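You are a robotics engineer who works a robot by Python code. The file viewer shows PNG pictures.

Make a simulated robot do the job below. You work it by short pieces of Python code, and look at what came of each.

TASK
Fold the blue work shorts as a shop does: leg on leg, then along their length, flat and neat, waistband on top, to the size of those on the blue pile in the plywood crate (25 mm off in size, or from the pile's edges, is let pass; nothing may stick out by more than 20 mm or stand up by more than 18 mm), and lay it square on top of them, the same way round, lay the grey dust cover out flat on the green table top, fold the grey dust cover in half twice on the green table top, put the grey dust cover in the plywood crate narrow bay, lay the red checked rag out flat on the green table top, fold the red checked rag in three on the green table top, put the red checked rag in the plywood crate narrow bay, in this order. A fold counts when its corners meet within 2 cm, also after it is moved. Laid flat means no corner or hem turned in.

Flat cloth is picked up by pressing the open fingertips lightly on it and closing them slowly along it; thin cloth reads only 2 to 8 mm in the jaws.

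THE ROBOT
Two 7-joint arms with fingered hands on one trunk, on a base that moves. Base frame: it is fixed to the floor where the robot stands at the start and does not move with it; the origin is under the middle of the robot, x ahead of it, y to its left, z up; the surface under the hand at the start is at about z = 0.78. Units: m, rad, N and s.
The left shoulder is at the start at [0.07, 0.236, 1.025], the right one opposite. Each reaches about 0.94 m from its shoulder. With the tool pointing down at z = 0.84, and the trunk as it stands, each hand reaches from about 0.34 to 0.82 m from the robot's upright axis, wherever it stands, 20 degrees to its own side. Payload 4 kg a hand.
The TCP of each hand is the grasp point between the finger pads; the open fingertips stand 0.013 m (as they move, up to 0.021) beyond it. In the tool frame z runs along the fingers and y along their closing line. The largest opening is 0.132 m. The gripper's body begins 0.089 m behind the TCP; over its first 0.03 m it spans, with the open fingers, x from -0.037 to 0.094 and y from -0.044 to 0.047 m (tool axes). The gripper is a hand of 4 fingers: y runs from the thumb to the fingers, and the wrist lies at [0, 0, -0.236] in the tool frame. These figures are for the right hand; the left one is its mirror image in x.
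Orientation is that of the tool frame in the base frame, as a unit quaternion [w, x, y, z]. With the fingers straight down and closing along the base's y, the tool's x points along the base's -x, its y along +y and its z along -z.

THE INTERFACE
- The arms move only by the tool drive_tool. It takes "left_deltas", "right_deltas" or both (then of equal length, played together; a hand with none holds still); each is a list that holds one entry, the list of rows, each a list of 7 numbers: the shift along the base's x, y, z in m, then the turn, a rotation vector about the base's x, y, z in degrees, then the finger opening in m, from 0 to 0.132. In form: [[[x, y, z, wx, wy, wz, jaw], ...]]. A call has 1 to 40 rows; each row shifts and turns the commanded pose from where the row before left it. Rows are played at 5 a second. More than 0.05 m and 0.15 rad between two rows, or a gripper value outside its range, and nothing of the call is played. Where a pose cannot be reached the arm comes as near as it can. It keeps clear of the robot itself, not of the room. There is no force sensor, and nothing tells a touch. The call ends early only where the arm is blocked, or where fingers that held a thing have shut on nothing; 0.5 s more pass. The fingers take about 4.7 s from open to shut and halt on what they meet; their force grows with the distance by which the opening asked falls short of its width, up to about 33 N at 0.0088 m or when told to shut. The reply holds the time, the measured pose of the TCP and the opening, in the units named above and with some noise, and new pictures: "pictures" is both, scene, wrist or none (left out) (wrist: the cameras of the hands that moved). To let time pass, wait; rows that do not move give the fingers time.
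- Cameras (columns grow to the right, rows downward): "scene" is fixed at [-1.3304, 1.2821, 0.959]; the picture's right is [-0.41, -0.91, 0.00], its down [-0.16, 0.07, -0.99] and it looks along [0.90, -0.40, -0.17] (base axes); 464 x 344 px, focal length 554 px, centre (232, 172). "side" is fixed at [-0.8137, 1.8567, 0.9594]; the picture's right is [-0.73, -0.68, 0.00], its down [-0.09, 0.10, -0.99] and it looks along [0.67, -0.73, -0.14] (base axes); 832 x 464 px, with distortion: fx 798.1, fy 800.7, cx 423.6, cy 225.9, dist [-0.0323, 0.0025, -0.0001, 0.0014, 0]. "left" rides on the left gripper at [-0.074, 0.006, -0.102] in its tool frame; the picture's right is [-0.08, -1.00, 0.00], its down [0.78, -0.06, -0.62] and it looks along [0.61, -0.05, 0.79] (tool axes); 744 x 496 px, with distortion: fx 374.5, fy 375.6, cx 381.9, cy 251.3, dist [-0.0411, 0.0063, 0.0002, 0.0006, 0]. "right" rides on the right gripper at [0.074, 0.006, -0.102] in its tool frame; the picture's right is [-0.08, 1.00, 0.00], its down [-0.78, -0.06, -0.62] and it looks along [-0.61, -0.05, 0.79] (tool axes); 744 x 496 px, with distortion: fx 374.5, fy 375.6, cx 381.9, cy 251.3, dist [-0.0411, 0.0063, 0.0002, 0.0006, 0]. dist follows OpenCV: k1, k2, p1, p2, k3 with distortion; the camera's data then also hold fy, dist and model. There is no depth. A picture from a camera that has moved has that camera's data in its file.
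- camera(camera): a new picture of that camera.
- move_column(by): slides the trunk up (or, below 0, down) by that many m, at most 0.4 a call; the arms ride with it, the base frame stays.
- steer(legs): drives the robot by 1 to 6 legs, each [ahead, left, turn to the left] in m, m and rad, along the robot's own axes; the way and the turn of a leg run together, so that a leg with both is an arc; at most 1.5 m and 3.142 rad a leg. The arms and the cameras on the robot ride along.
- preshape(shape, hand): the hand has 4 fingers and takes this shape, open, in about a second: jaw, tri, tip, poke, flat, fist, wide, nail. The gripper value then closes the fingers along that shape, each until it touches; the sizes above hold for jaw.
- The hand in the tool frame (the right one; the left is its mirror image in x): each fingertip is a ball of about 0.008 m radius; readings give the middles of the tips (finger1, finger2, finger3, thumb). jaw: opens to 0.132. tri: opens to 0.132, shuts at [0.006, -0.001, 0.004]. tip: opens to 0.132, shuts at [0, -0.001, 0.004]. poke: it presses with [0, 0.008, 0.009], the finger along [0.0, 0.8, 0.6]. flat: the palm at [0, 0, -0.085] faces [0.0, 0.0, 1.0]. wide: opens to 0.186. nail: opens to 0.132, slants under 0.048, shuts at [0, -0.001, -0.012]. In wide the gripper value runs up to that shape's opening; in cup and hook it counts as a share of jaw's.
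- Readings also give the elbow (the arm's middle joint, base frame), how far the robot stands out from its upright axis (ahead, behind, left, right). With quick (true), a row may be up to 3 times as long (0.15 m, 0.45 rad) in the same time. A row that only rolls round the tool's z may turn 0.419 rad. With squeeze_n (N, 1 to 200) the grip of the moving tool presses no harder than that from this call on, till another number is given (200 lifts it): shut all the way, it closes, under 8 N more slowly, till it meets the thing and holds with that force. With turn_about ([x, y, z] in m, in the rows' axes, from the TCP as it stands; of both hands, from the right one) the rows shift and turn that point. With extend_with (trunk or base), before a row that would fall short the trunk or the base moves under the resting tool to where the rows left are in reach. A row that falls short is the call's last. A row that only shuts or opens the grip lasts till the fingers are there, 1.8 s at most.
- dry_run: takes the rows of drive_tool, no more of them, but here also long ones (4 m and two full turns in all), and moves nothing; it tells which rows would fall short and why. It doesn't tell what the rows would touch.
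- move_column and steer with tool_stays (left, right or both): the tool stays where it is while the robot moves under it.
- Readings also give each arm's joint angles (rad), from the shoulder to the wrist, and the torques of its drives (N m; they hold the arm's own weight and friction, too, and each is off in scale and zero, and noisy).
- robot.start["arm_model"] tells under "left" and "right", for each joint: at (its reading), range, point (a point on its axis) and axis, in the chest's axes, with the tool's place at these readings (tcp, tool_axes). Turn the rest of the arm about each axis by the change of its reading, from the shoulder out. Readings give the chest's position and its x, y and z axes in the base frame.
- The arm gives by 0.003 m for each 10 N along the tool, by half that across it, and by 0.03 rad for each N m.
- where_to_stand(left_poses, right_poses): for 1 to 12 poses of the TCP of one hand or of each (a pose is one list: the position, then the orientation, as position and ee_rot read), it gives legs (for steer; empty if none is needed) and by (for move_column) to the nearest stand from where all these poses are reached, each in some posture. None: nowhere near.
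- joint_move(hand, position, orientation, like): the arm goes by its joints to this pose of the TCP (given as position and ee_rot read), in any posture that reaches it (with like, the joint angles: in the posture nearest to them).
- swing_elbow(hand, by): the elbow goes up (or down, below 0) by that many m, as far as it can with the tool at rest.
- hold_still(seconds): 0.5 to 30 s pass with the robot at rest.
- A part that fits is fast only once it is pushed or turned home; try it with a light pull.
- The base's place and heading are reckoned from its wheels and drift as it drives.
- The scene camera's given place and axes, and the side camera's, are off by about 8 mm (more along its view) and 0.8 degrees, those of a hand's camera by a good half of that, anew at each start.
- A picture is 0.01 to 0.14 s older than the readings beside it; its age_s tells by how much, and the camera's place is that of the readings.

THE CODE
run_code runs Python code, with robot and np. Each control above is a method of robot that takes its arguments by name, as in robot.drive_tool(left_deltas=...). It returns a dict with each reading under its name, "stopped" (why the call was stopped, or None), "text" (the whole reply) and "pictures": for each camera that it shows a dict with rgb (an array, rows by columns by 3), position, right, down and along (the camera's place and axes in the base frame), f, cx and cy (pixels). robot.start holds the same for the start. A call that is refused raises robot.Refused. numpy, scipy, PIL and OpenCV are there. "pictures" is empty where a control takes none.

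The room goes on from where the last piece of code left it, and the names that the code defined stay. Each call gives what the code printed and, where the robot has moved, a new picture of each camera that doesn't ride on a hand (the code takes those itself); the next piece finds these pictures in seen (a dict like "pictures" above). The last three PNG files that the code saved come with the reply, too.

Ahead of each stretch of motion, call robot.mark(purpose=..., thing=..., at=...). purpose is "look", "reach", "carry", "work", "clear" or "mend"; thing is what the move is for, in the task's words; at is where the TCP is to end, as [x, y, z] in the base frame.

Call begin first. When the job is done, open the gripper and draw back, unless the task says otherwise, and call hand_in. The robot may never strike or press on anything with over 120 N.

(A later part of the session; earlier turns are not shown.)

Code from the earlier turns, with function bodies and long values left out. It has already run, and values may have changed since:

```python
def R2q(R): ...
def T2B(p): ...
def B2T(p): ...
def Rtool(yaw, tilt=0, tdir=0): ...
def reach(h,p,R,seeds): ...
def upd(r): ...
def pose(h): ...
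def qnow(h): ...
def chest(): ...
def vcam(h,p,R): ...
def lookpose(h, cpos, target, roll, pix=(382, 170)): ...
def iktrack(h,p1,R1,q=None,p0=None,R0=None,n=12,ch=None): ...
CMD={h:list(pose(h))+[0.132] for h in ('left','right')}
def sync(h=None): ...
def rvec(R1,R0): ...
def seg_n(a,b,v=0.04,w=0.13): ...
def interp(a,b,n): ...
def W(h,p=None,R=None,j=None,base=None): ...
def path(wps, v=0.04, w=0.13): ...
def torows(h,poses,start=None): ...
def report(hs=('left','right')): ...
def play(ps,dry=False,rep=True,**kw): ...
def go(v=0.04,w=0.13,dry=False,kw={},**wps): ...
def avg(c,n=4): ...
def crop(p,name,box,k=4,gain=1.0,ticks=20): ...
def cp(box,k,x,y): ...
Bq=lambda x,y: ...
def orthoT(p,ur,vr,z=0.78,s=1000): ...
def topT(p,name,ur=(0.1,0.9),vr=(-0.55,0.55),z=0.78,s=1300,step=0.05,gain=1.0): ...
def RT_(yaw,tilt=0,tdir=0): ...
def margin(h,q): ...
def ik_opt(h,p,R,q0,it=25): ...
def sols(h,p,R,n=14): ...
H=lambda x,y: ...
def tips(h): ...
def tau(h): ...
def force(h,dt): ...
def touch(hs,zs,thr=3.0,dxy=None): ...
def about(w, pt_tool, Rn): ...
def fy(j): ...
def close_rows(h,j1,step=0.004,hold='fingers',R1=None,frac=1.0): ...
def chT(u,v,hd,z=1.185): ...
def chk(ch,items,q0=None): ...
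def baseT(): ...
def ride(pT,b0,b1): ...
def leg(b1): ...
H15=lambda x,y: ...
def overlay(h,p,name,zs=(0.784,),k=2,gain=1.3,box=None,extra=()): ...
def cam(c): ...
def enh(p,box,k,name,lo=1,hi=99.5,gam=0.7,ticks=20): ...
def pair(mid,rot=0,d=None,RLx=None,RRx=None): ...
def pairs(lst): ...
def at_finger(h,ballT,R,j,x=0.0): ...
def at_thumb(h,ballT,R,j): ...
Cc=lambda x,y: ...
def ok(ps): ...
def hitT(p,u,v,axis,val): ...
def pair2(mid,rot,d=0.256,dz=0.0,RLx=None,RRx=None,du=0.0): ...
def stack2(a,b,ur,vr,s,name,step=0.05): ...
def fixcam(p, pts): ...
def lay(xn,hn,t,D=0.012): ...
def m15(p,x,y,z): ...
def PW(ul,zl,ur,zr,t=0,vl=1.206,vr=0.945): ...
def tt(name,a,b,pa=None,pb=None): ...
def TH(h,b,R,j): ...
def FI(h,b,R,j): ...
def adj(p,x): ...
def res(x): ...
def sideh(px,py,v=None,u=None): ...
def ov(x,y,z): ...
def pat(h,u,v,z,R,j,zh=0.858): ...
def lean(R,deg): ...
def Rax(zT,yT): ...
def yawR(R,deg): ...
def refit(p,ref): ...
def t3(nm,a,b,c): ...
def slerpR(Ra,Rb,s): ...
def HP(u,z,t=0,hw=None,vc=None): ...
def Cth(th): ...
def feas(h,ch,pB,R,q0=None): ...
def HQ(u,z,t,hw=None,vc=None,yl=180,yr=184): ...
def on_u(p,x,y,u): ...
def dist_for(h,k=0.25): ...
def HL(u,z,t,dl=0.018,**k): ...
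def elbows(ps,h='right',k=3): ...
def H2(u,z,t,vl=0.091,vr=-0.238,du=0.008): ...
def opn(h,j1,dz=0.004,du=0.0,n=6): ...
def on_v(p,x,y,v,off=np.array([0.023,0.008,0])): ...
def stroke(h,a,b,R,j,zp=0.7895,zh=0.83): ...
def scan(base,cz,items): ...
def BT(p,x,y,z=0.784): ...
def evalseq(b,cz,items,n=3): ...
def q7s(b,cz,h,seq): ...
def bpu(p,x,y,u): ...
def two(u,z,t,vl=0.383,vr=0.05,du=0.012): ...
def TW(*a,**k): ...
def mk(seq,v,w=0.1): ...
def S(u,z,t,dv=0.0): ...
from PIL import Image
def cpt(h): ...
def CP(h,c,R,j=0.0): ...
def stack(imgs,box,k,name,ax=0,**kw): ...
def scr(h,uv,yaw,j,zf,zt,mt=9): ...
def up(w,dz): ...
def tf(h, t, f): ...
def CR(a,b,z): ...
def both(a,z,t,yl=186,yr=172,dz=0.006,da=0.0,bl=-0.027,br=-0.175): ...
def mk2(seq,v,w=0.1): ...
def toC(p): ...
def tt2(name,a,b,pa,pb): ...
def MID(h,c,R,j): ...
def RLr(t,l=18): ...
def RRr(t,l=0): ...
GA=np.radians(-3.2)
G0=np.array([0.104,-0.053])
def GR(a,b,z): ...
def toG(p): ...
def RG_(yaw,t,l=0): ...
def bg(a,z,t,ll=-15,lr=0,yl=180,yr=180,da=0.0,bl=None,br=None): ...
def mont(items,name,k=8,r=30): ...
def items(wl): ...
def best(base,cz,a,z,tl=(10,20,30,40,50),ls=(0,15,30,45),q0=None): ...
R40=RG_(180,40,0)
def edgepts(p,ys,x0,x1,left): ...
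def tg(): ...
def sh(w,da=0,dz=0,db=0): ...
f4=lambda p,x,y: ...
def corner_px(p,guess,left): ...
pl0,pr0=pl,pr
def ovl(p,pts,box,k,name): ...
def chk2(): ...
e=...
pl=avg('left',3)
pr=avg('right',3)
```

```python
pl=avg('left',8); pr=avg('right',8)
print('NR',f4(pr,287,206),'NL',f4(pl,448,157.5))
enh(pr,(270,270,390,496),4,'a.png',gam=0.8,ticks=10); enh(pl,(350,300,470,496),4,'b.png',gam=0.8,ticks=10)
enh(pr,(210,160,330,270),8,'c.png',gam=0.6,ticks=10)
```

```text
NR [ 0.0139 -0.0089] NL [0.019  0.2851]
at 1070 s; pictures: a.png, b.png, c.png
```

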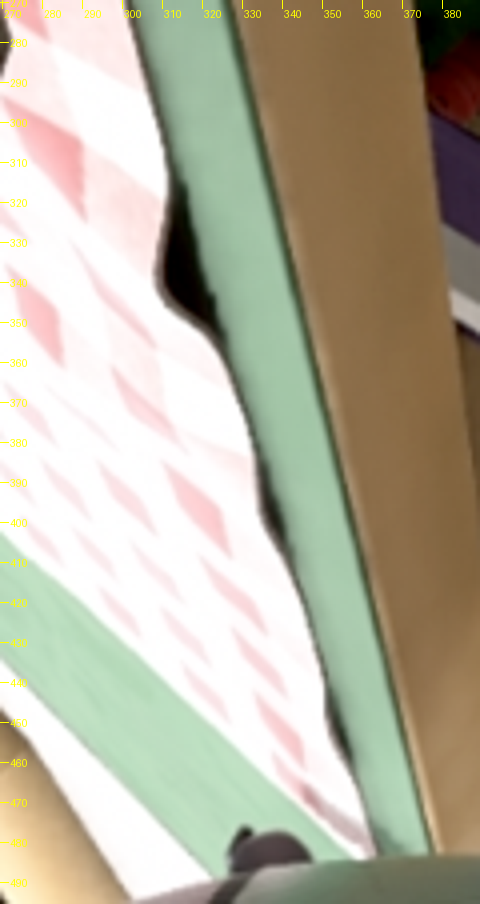

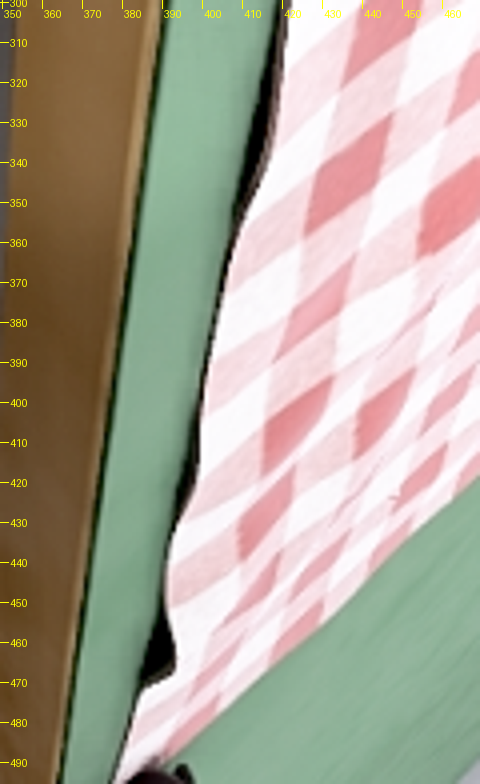

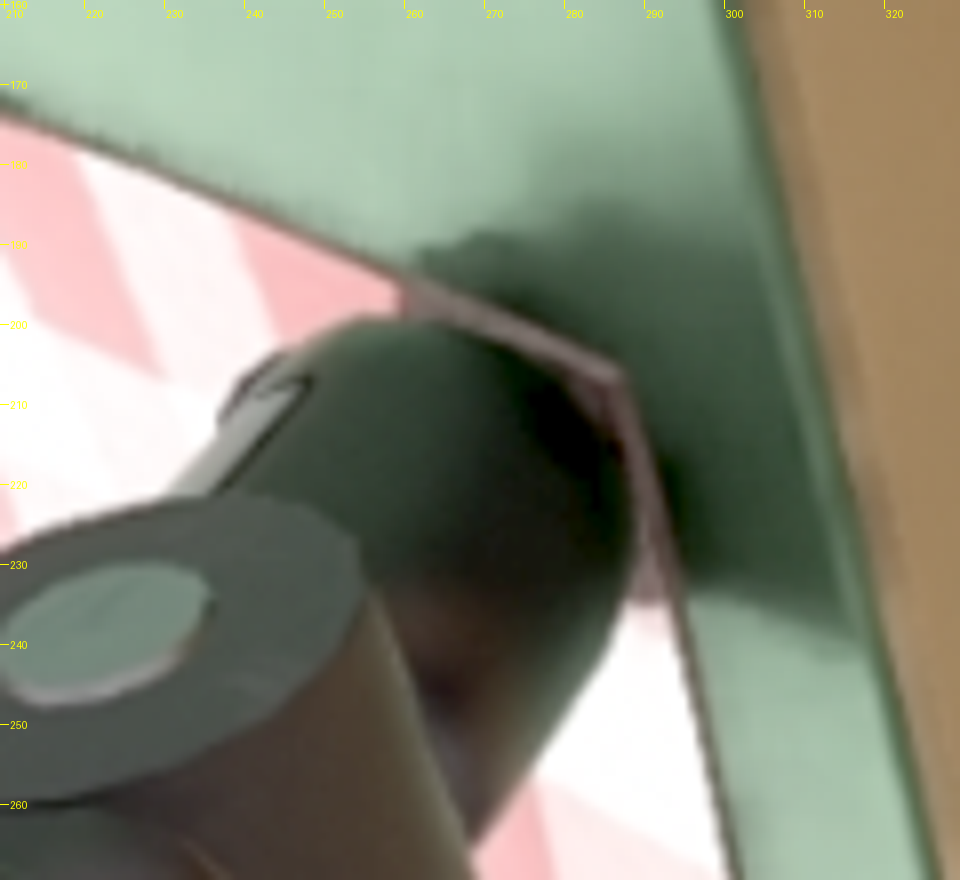

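```python
X=tt('arch',(393,466),(308.5,341)); print(toG(B2T(X)))
print('arch feet',f4(pr,313,315),f4(pr,324,355))
def topG(p,name,ar=(-0.03,0.5),br=(-0.06,0.34),z=0.781,s=2000):
    import cv2
    A=np.arange(ar[1],ar[0],-1/s); B=np.arange(br[1],br[0],-1/s); AA,BB=np.meshgrid(A,B,indexing='ij')
    u=G0[0]+AA*np.cos(GA)-BB*np.sin(GA); v=G0[1]+AA*np.sin(GA)+BB*np.cos(GA)
    ex=T2B([1,0,0])-T2B([0,0,0]); ey=T2B([0,1,0])-T2B([0,0,0])
    P=T2B([0,0,z])+u[...,None]*ex+v[...,None]*ey-p['position']
    x=P@p['right']; y=P@p['down']; w=P@p['along']; x/=w; y/=w
    k=p.get('dist',[0]*5); r2=x*x+y*y; g=1+k[0]*r2+k[1]*r2*r2
    xd=x*g+2*k[2]*x*y+k[3]*(r2+2*x*x); yd=y*g+k[2]*(r2+2*y*y)+2*k[3]*x*y
    mx=(xd*p['f']+p['cx']).astype(np.float32); my=(yd*p.get('fy',p['f'])+p['cy']).astype(np.float32); mx[(w<0.02)|(r2>3)]=-1
    im=Image.fromarray(cv2.remap(p['rgb'],mx,my,cv2.INTER_CUBIC)); from PIL import ImageDraw; d=ImageDraw.Draw(im)
    for a in np.arange(np.ceil(ar[0]/0.05)*0.05,ar[1],0.05): yy=(ar[1]-a)*s; d.line([0,yy,im.size[0],yy],fill=(255,255,0),width=1); d.text((2,yy),f'{a:.2f}',fill=(255,255,0))
    for b in np.arange(np.ceil(br[0]/0.05)*0.05,br[1],0.05): xx=(br[1]-b)*s; d.line([xx,0,xx,im.size[1]],fill=(255,255,0),width=1); d.text((xx+2,2),f'{b:.2f}',fill=(255,255,0))
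    if name: im.save(name)
    return np.array(im)
Image.fromarray(np.hstack([topG(pr0,None,br=(-0.05,0.15),s=1800),topG(pr,None,br=(-0.05,0.15),s=1800)])).save('a.png')
```

```text
arch [0.128 0.011 0.785] [array([-0.4, -0.2]), array([-0.6,  0.2])]
[0.02  0.065 0.785]
arch feet [0.0163 0.0478] [0.0163 0.0767]
at 1070 s; pictures: a.png
```

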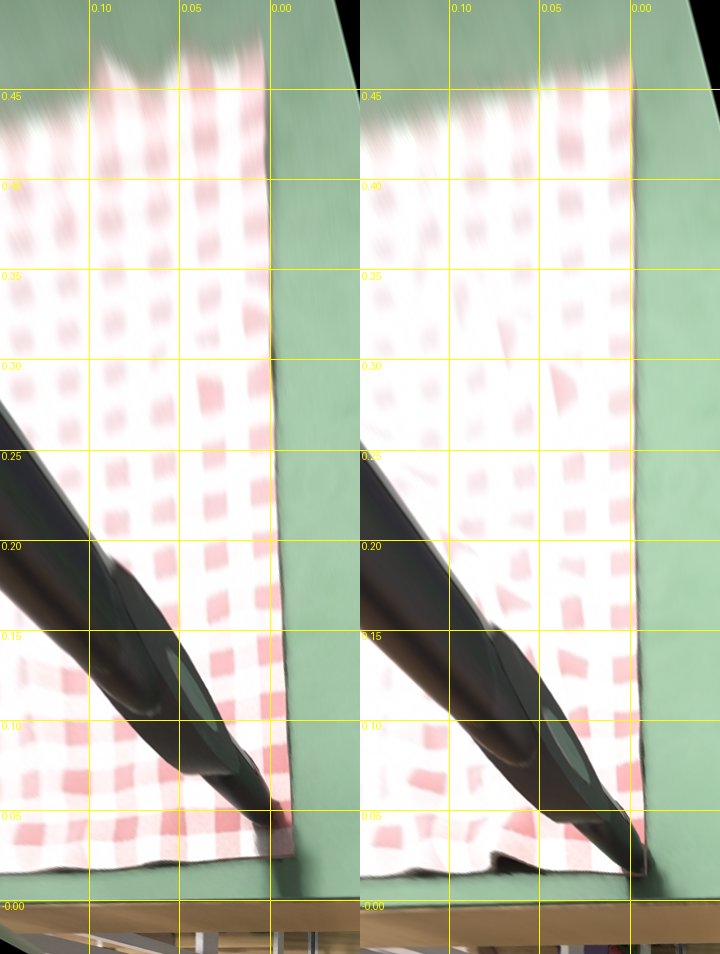

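```python
robot.mark(purpose='mend',thing='red checked rag',at=list(map(float,T2B(GR(0.0,0.266,0.76)))))
def thp(h,a,b,zc,j=0.068):
    p,R,j=TH(h,GR(a,b,0.79),R40,j); p=p.copy(); p[2]=zc; return (p,R,j)
e={'left':[thp('left',0.040,0.261,0.7745),thp('left',0.066,0.2662,0.772),thp('left',0.066,0.2662,0.7615,0.071),thp('left',0.051,0.2662,0.7615,0.071)],
   'right':[thp('right',0.024,-0.002,0.771),thp('right',0.062,0.0113,0.772),thp('right',0.062,0.0113,0.7612,0.071),thp('right',0.047,0.0113,0.7612,0.071)]}
for h in e:
    for i in (2,3): e[h][i]=(e[h][i][0]-np.array([0,0,0.001]),)+e[h][i][1:]
play(path(e,v=[0.009,0.014,0.005,0.002]),rep=False); tg()
pl=avg('left',3); pr=avg('right',3)
def chk2(L=(0.019,0.2851),Rr=(0.0139,-0.0089)):
    a=ovl(pl,[(*L,0.781)],(380,140,560,300),4,'_t.png'); b=ovl(pr,[(*Rr,0.781)],(200,140,380,300),4,'_t.png')
    import os; os.remove('_t.png'); Image.fromarray(np.hstack([a,b])).save('a.png')
chk2()
```

```text
left [[-0.016, 0.266, 0.731], [0.052, 0.265, 0.7892]] 0.072 [ 0.0003 -0.0463  0.0037]
right [[-0.019, 0.012, 0.7313], [0.048, 0.012, 0.79]] 0.0715 [ 0.0002 -0.0455  0.0029]
at 1074 s; pictures: scene, side, a.png
```

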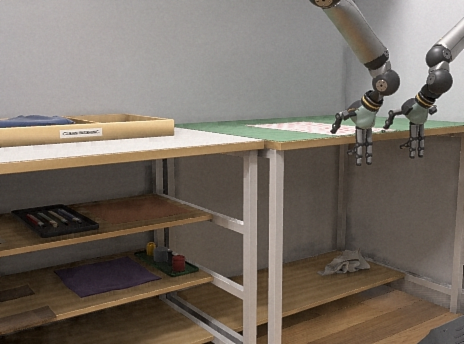

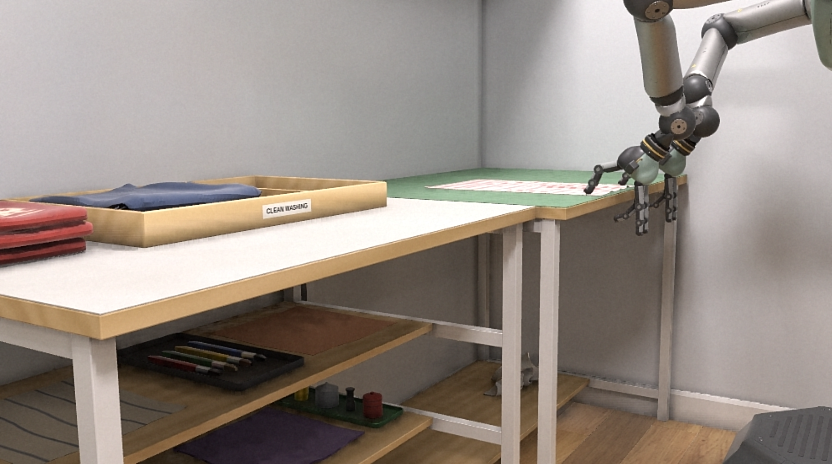

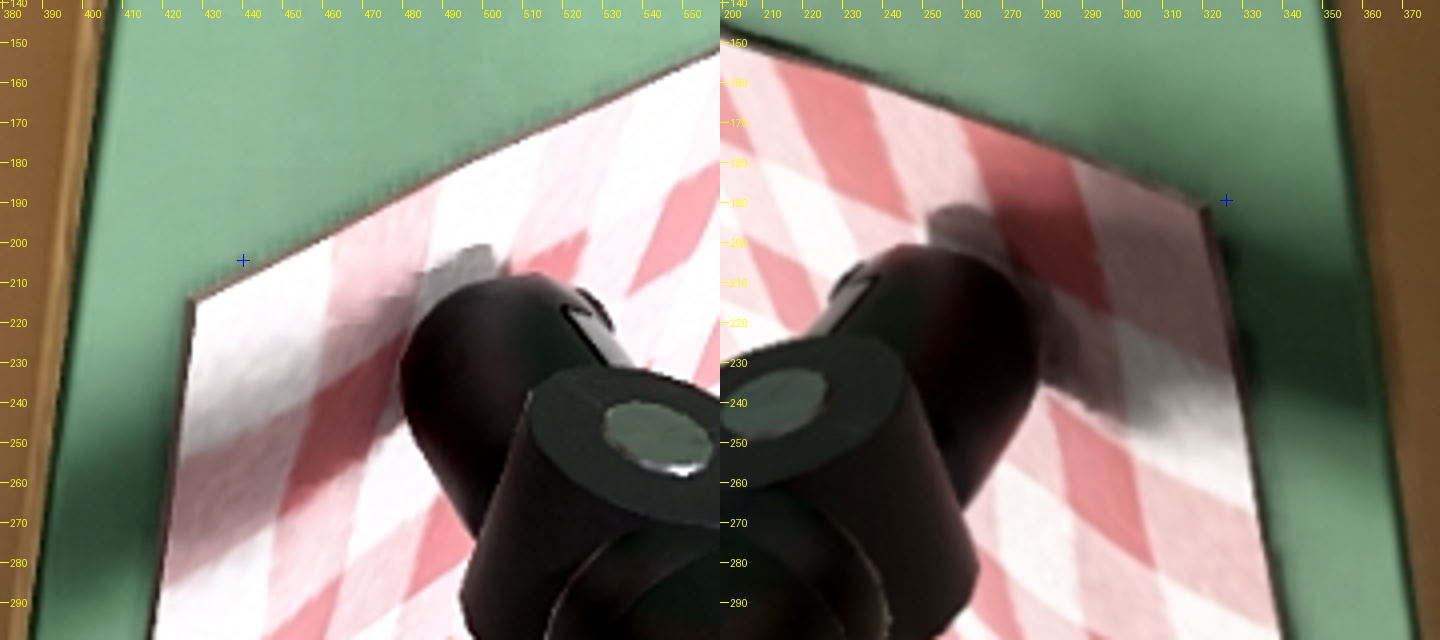

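```python
L=f4(pl,427.5,214.5); Rr=f4(pr,320.5,191); print(L,Rr)
e={'left':[sh(CMD['left'],-0.012,0,0.0)],'right':[sh(CMD['right'],-0.012,0,-0.002)]}
play(path(e,v=0.002),rep=False); tg()
pl=avg('left',3); pr=avg('right',3); chk2(L,Rr)
```

```text
[0.0142 0.2835] [ 0.0166 -0.0077]
left [[-0.026, 0.266, 0.7315], [0.04, 0.266, 0.7883]] 0.0706 [-0.0003 -0.0446  0.0042]
right [[-0.031, 0.011, 0.7323], [0.036, 0.011, 0.79]] 0.0704 [ 0.0004 -0.0446  0.0034]
at 1076 s; pictures: scene, side, a.png
```

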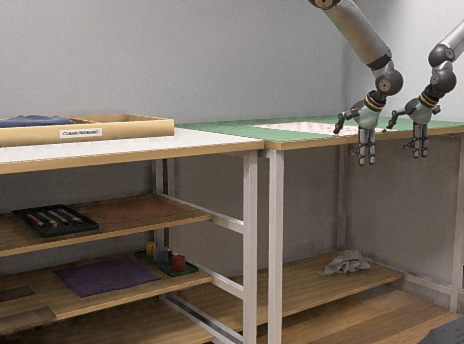

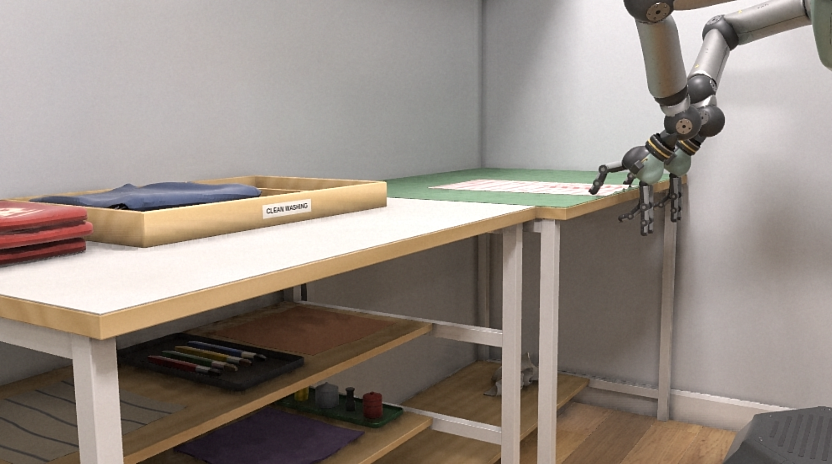

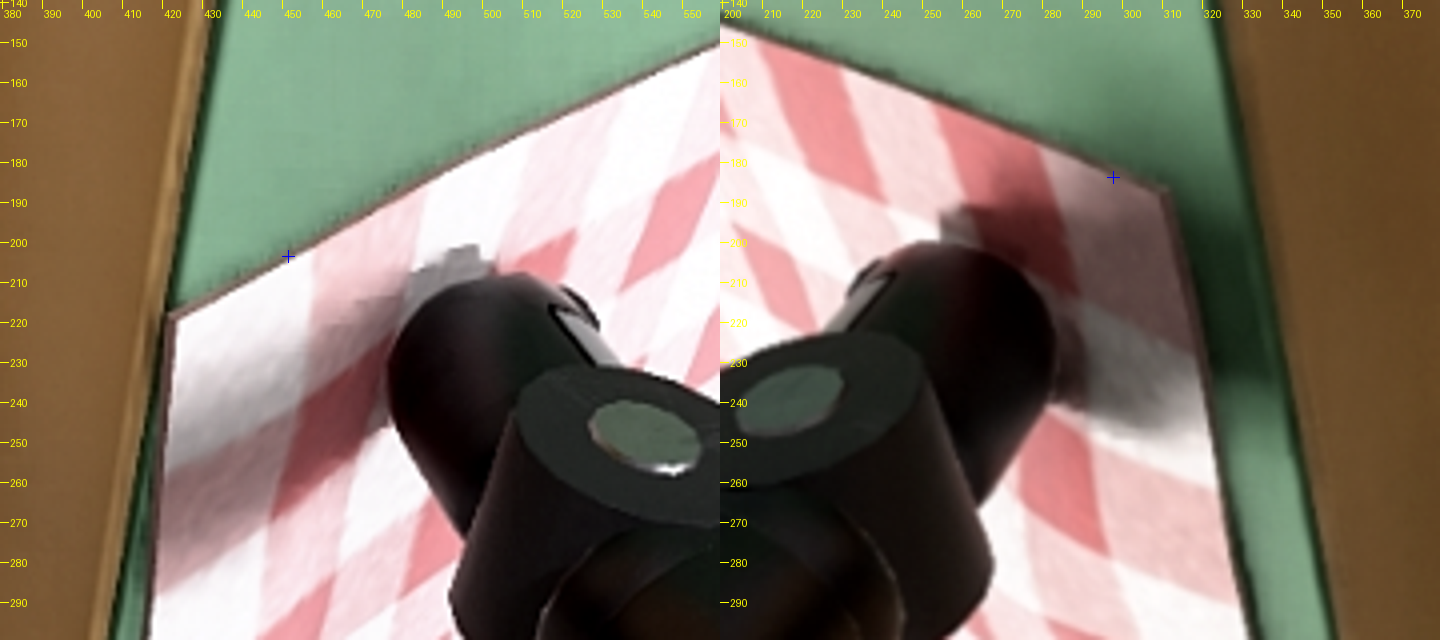

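```python
robot.mark(purpose='work',thing='red checked rag',at=list(map(float,sh(CMD['left'],-0.019)[0])))
L=f4(pl,421.5,218.5); Rr=f4(pr,311,186.5); print(L,Rr)
e={'left':[sh(CMD['left'],-0.011,0,0.0)],'right':[sh(CMD['right'],-0.015,0,0.0)]}
play(path(e,v=0.002),rep=False); tg()
pl=avg('left',3); pr=avg('right',3); chk2(L,Rr)
```

```text
[0.0017 0.2828] [ 0.0102 -0.0086]
left [[-0.039, 0.266, 0.732], [0.027, 0.267, 0.7899]] 0.0695 [-0.0008 -0.0447  0.0031]
right [[-0.046, 0.01, 0.7319], [0.021, 0.011, 0.7906]] 0.0704 [-0.0005 -0.0455  0.0029]
at 1078 s; pictures: scene, side, a.png
```

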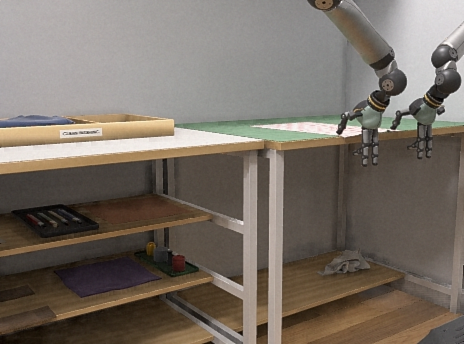

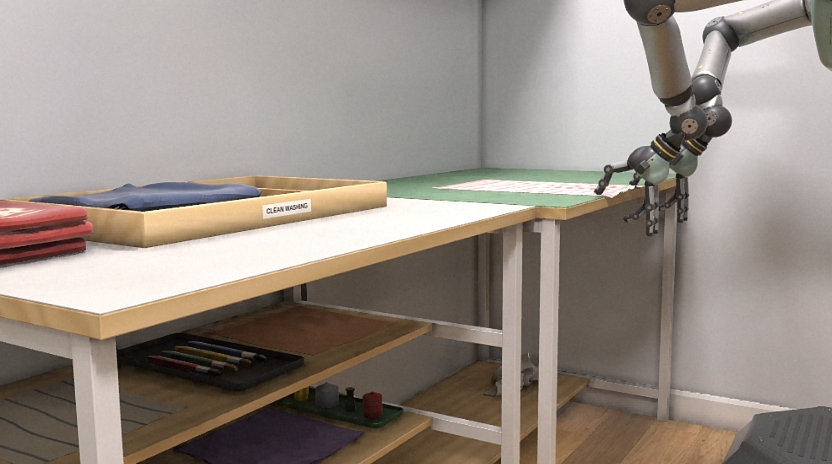

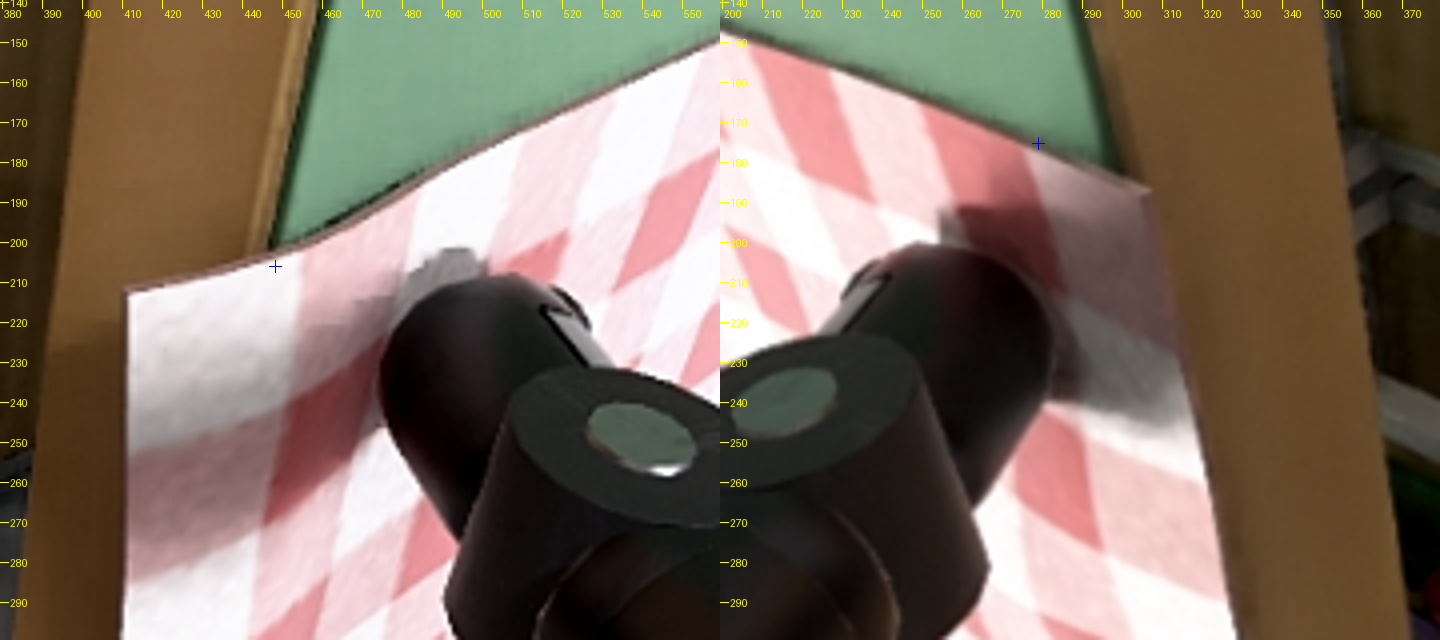

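```python
e={'left':[sh(CMD['left'],-0.006,0,0.0)],'right':[sh(CMD['right'],-0.0145,0,0.0)]}
play(path(e,v=0.002),rep=False); tg()
pl=avg('left',3); pr=avg('right',3); chk2(L,Rr)
Image.fromarray(np.concatenate([pl['rgb'],pr['rgb']],1)).save('c.png')
```

```text
left [[-0.044, 0.266, 0.7317], [0.023, 0.266, 0.7886]] 0.0707 [-0.0001 -0.0447  0.0042]
right [[-0.06, 0.011, 0.7316], [0.007, 0.01, 0.79]] 0.0716 [ 0.0004 -0.0459  0.0037]
at 1080 s; pictures: scene, side, a.png, c.png
```

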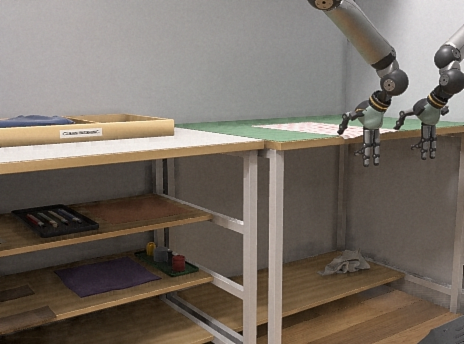

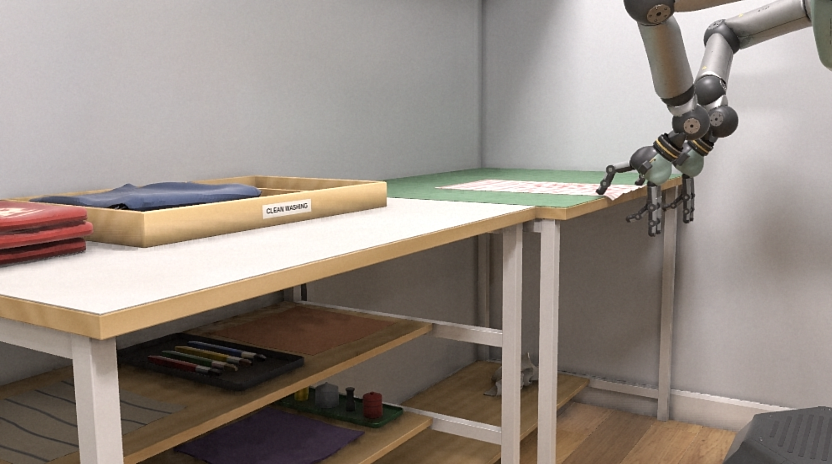

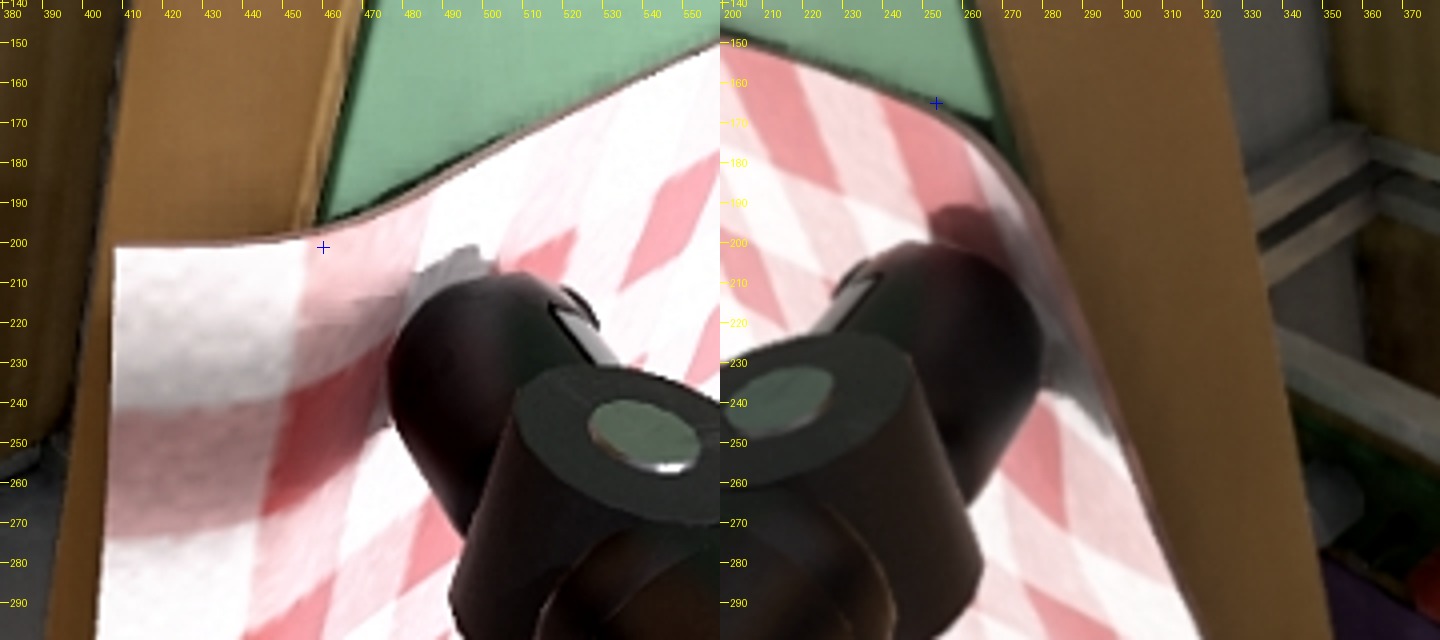

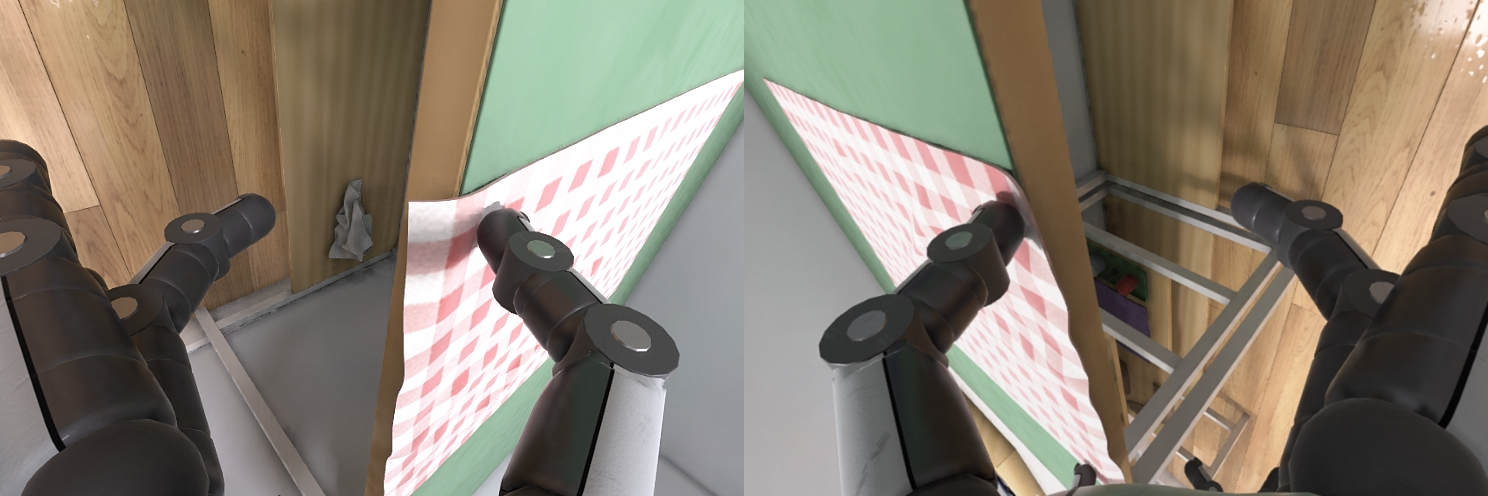

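```python
robot.mark(purpose='reach',thing='red checked rag',at=list(map(float,T2B(GR(-0.005,0.268,0.79)))))
face={'left':0.004,'right':0.0025}; bp_={'left':0.268,'right':0.006}
e={h:[sh(CMD[h],0,0.010),FI(h,GR(face[h]-0.018,bp_[h],0.749),R40,0.062),FI(h,GR(face[h]-0.010,bp_[h],0.752),R40,0.058)] for h in face}
play(path(e,v=[0.005,0.012,0.005]),rep=False); tg()
pl=avg('left',3); pr=avg('right',3)
Image.fromarray(np.concatenate([pl['rgb'],pr['rgb']],1)).save('c.png')
mont([(pl,(330,190)),(pr,(430,190))],'a.png',k=4,r=90)
```

```text
left [[-0.006, 0.268, 0.7541], [0.05, 0.267, 0.8029]] 0.0578 [ 0.     -0.0388  0.0033]
right [[-0.009, 0.006, 0.7542], [0.047, 0.007, 0.802]] 0.0572 [-0.0001 -0.0374  0.003 ]
at 1082 s; pictures: scene, side, c.png, a.png
```

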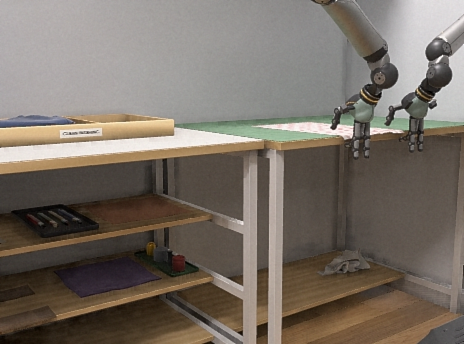

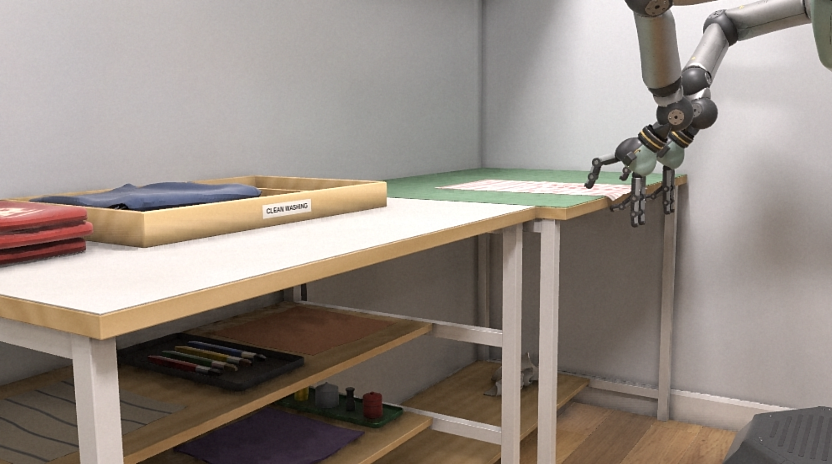

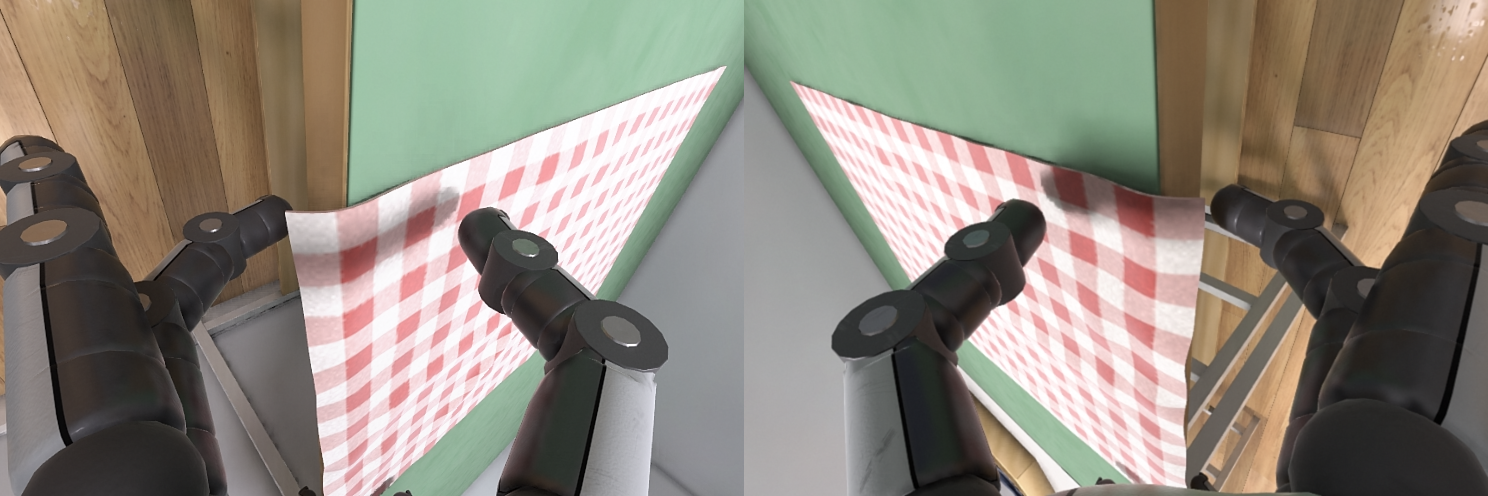

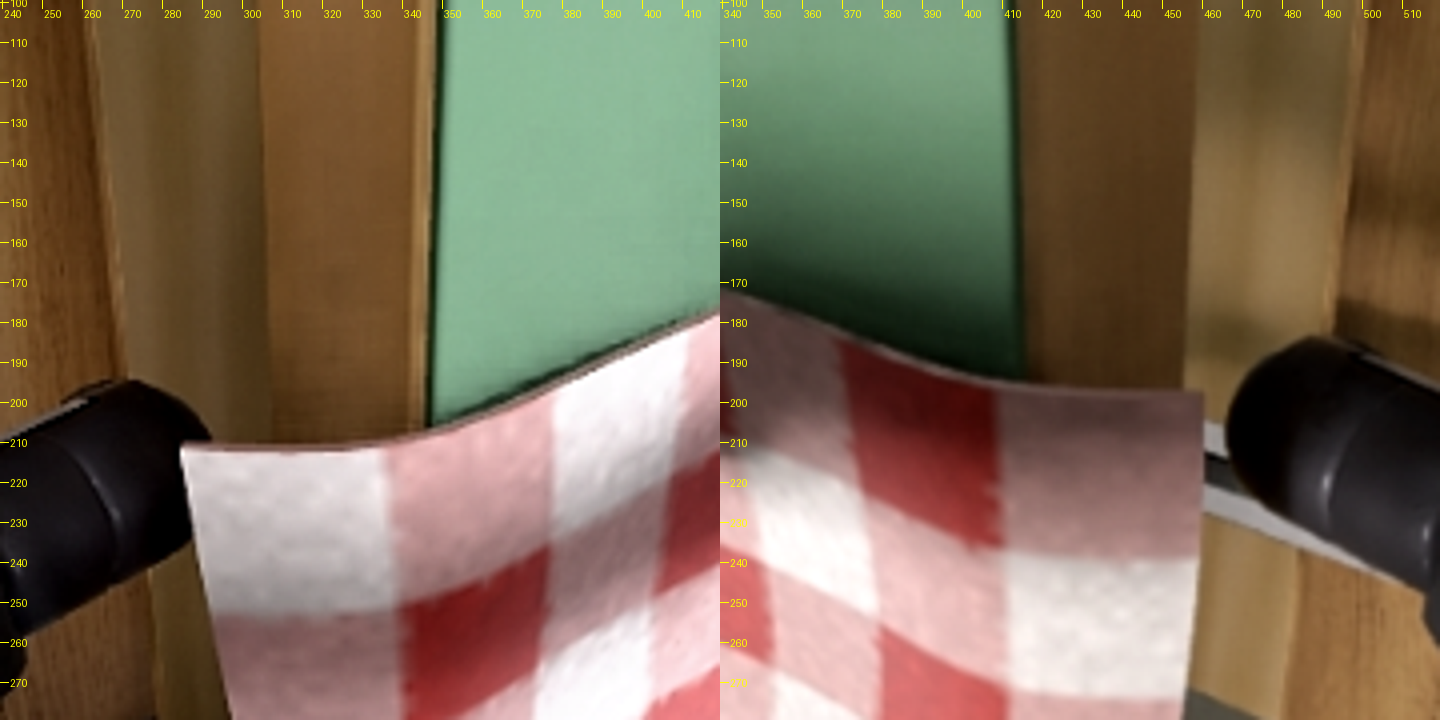

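```python
e={'left':[FI('left',GR(face['left']-0.009,0.268,0.765),R40,0.058),FI('left',GR(face['left']-0.0085,0.268,0.783),R40,0.054),FI('left',GR(face['left']-0.008,0.268,0.786),R40,0.050)],
   'right':[FI('right',GR(face['right']-0.008,0.006,0.765),R40,0.058),FI('right',GR(face['right']-0.0075,0.006,0.783),R40,0.054),FI('right',GR(face['right']-0.004,0.006,0.7875),R40,0.050)]}
play(path(e,v=[0.007,0.006,0.003]),rep=False); tg()
pl=avg('left',2); pr=avg('right',2)
mont([(pl,(330,200)),(pr,(430,200))],'a.png',k=4,r=90)
```

```text
left [[-0.005, 0.268, 0.7878], [0.045, 0.268, 0.8317]] 0.049 [ 0.     -0.0337  0.0029]
right [[-0.001, 0.007, 0.7887], [0.048, 0.006, 0.8327]] 0.0488 [ 0.0002 -0.0344  0.0034]
at 1084 s; pictures: scene, side, a.png
```

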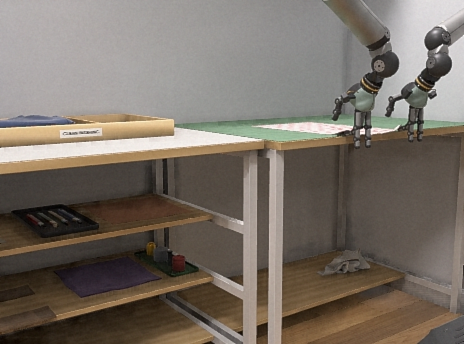

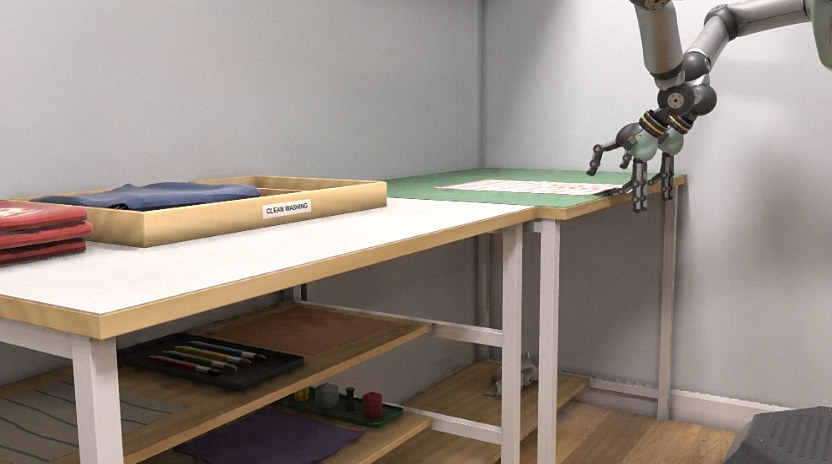

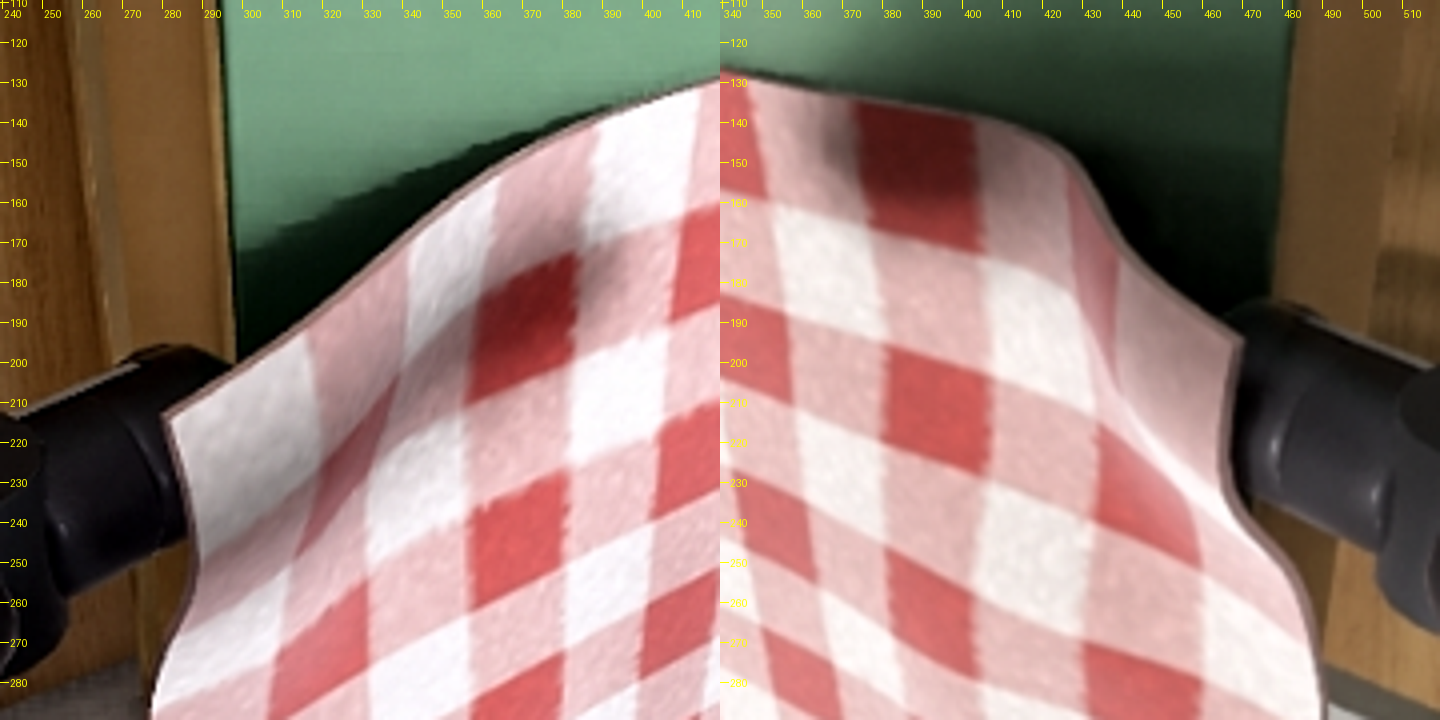

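```python
ps={}
for h in CMD:
    rows=close_rows(h,0,0.005,hold='fingers'); n=len(rows)
    rows=[sh(w,0.003*min(1,(i+1)/5),0.001*min(1,(i+1)/5)) for i,w in enumerate(rows)]
    ps[h]=rows+[rows[-1]]
play(ps,rep=False); tg()
pl=avg('left',2); pr=avg('right',2)
mont([(pl,(370,210)),(pr,(390,210))],'a.png',k=4,r=90)
```

```text
left [[-0.0, 0.269, 0.7882], [0.013, 0.267, 0.8015]] 0.0 [ 0.0005 -0.0119  0.0039]
right [[0.0, 0.006, 0.7873], [0.012, 0.006, 0.7984]] 0.0 [ 0.0005 -0.0072  0.0052]
at 1086 s; pictures: scene, side, a.png
```

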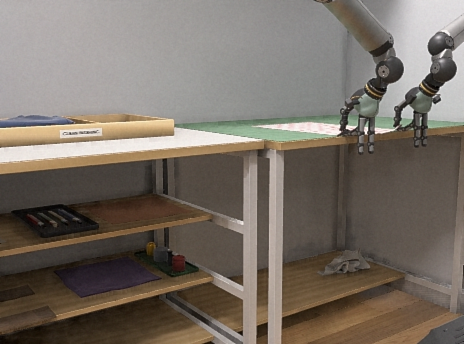

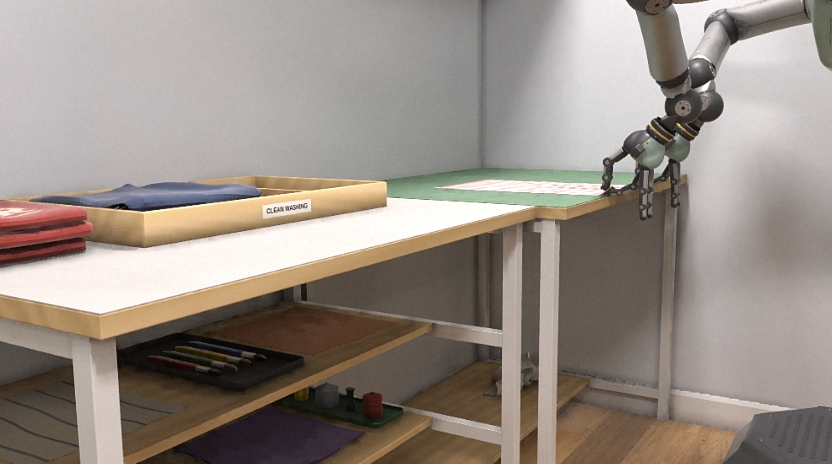

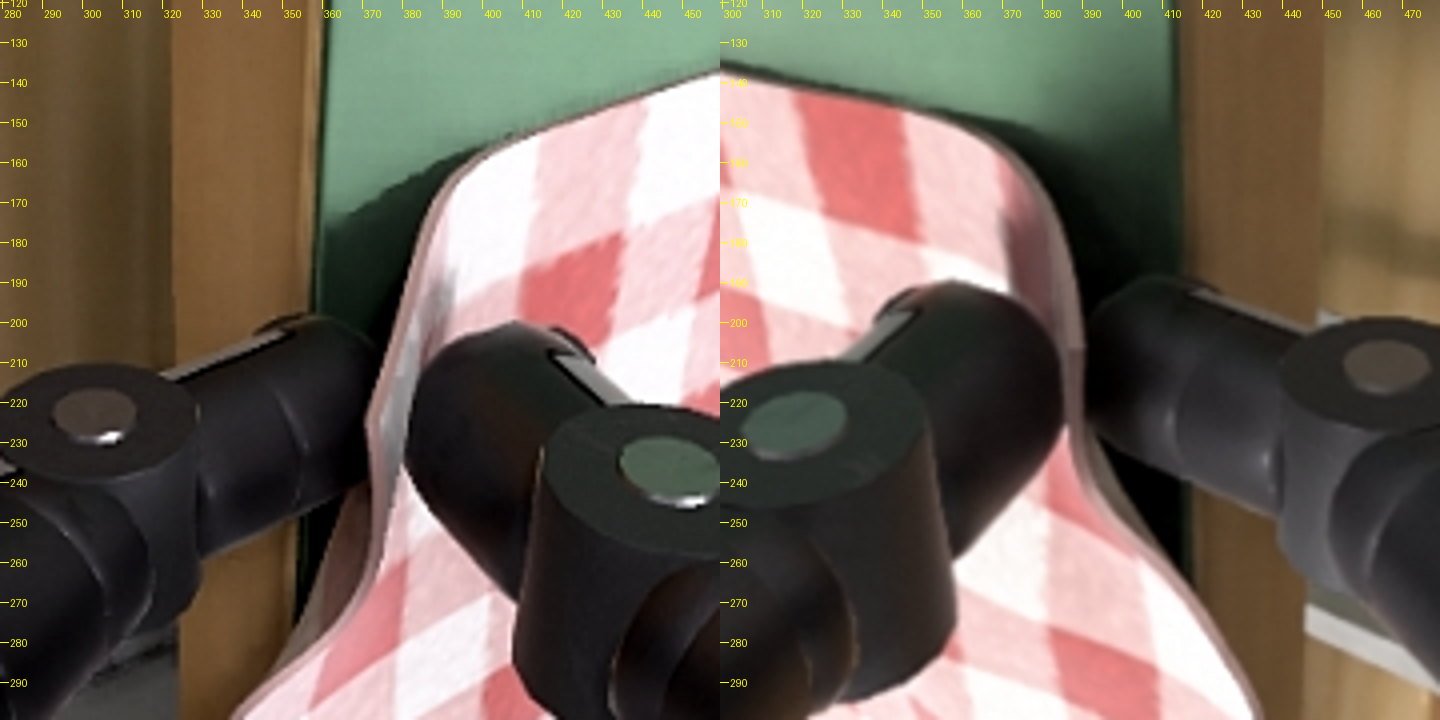

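```python
robot.mark(purpose='work',thing='red checked rag',at=list(map(float,T2B(GR(-0.05,0.268,1.2)))))
pl0,pr0=pl,pr
e={h:[sh(CMD[h],-0.012,0.016)] for h in CMD}
play(path(e,v=0.005),rep=False); tg()
pl=avg('left',2); pr=avg('right',2)
mont([(pl,(370,210)),(pr,(390,210))],'a.png',k=4,r=90)
```

```text
left [[-0.011, 0.268, 0.8035], [0.0, 0.268, 0.8152]] 0.0 [ 0.0001 -0.0098  0.0055]
right [[-0.012, 0.006, 0.8031], [0.0, 0.006, 0.8142]] 0.0 [ 0.0005 -0.0072  0.0052]
at 1088 s; pictures: scene, side, a.png
```

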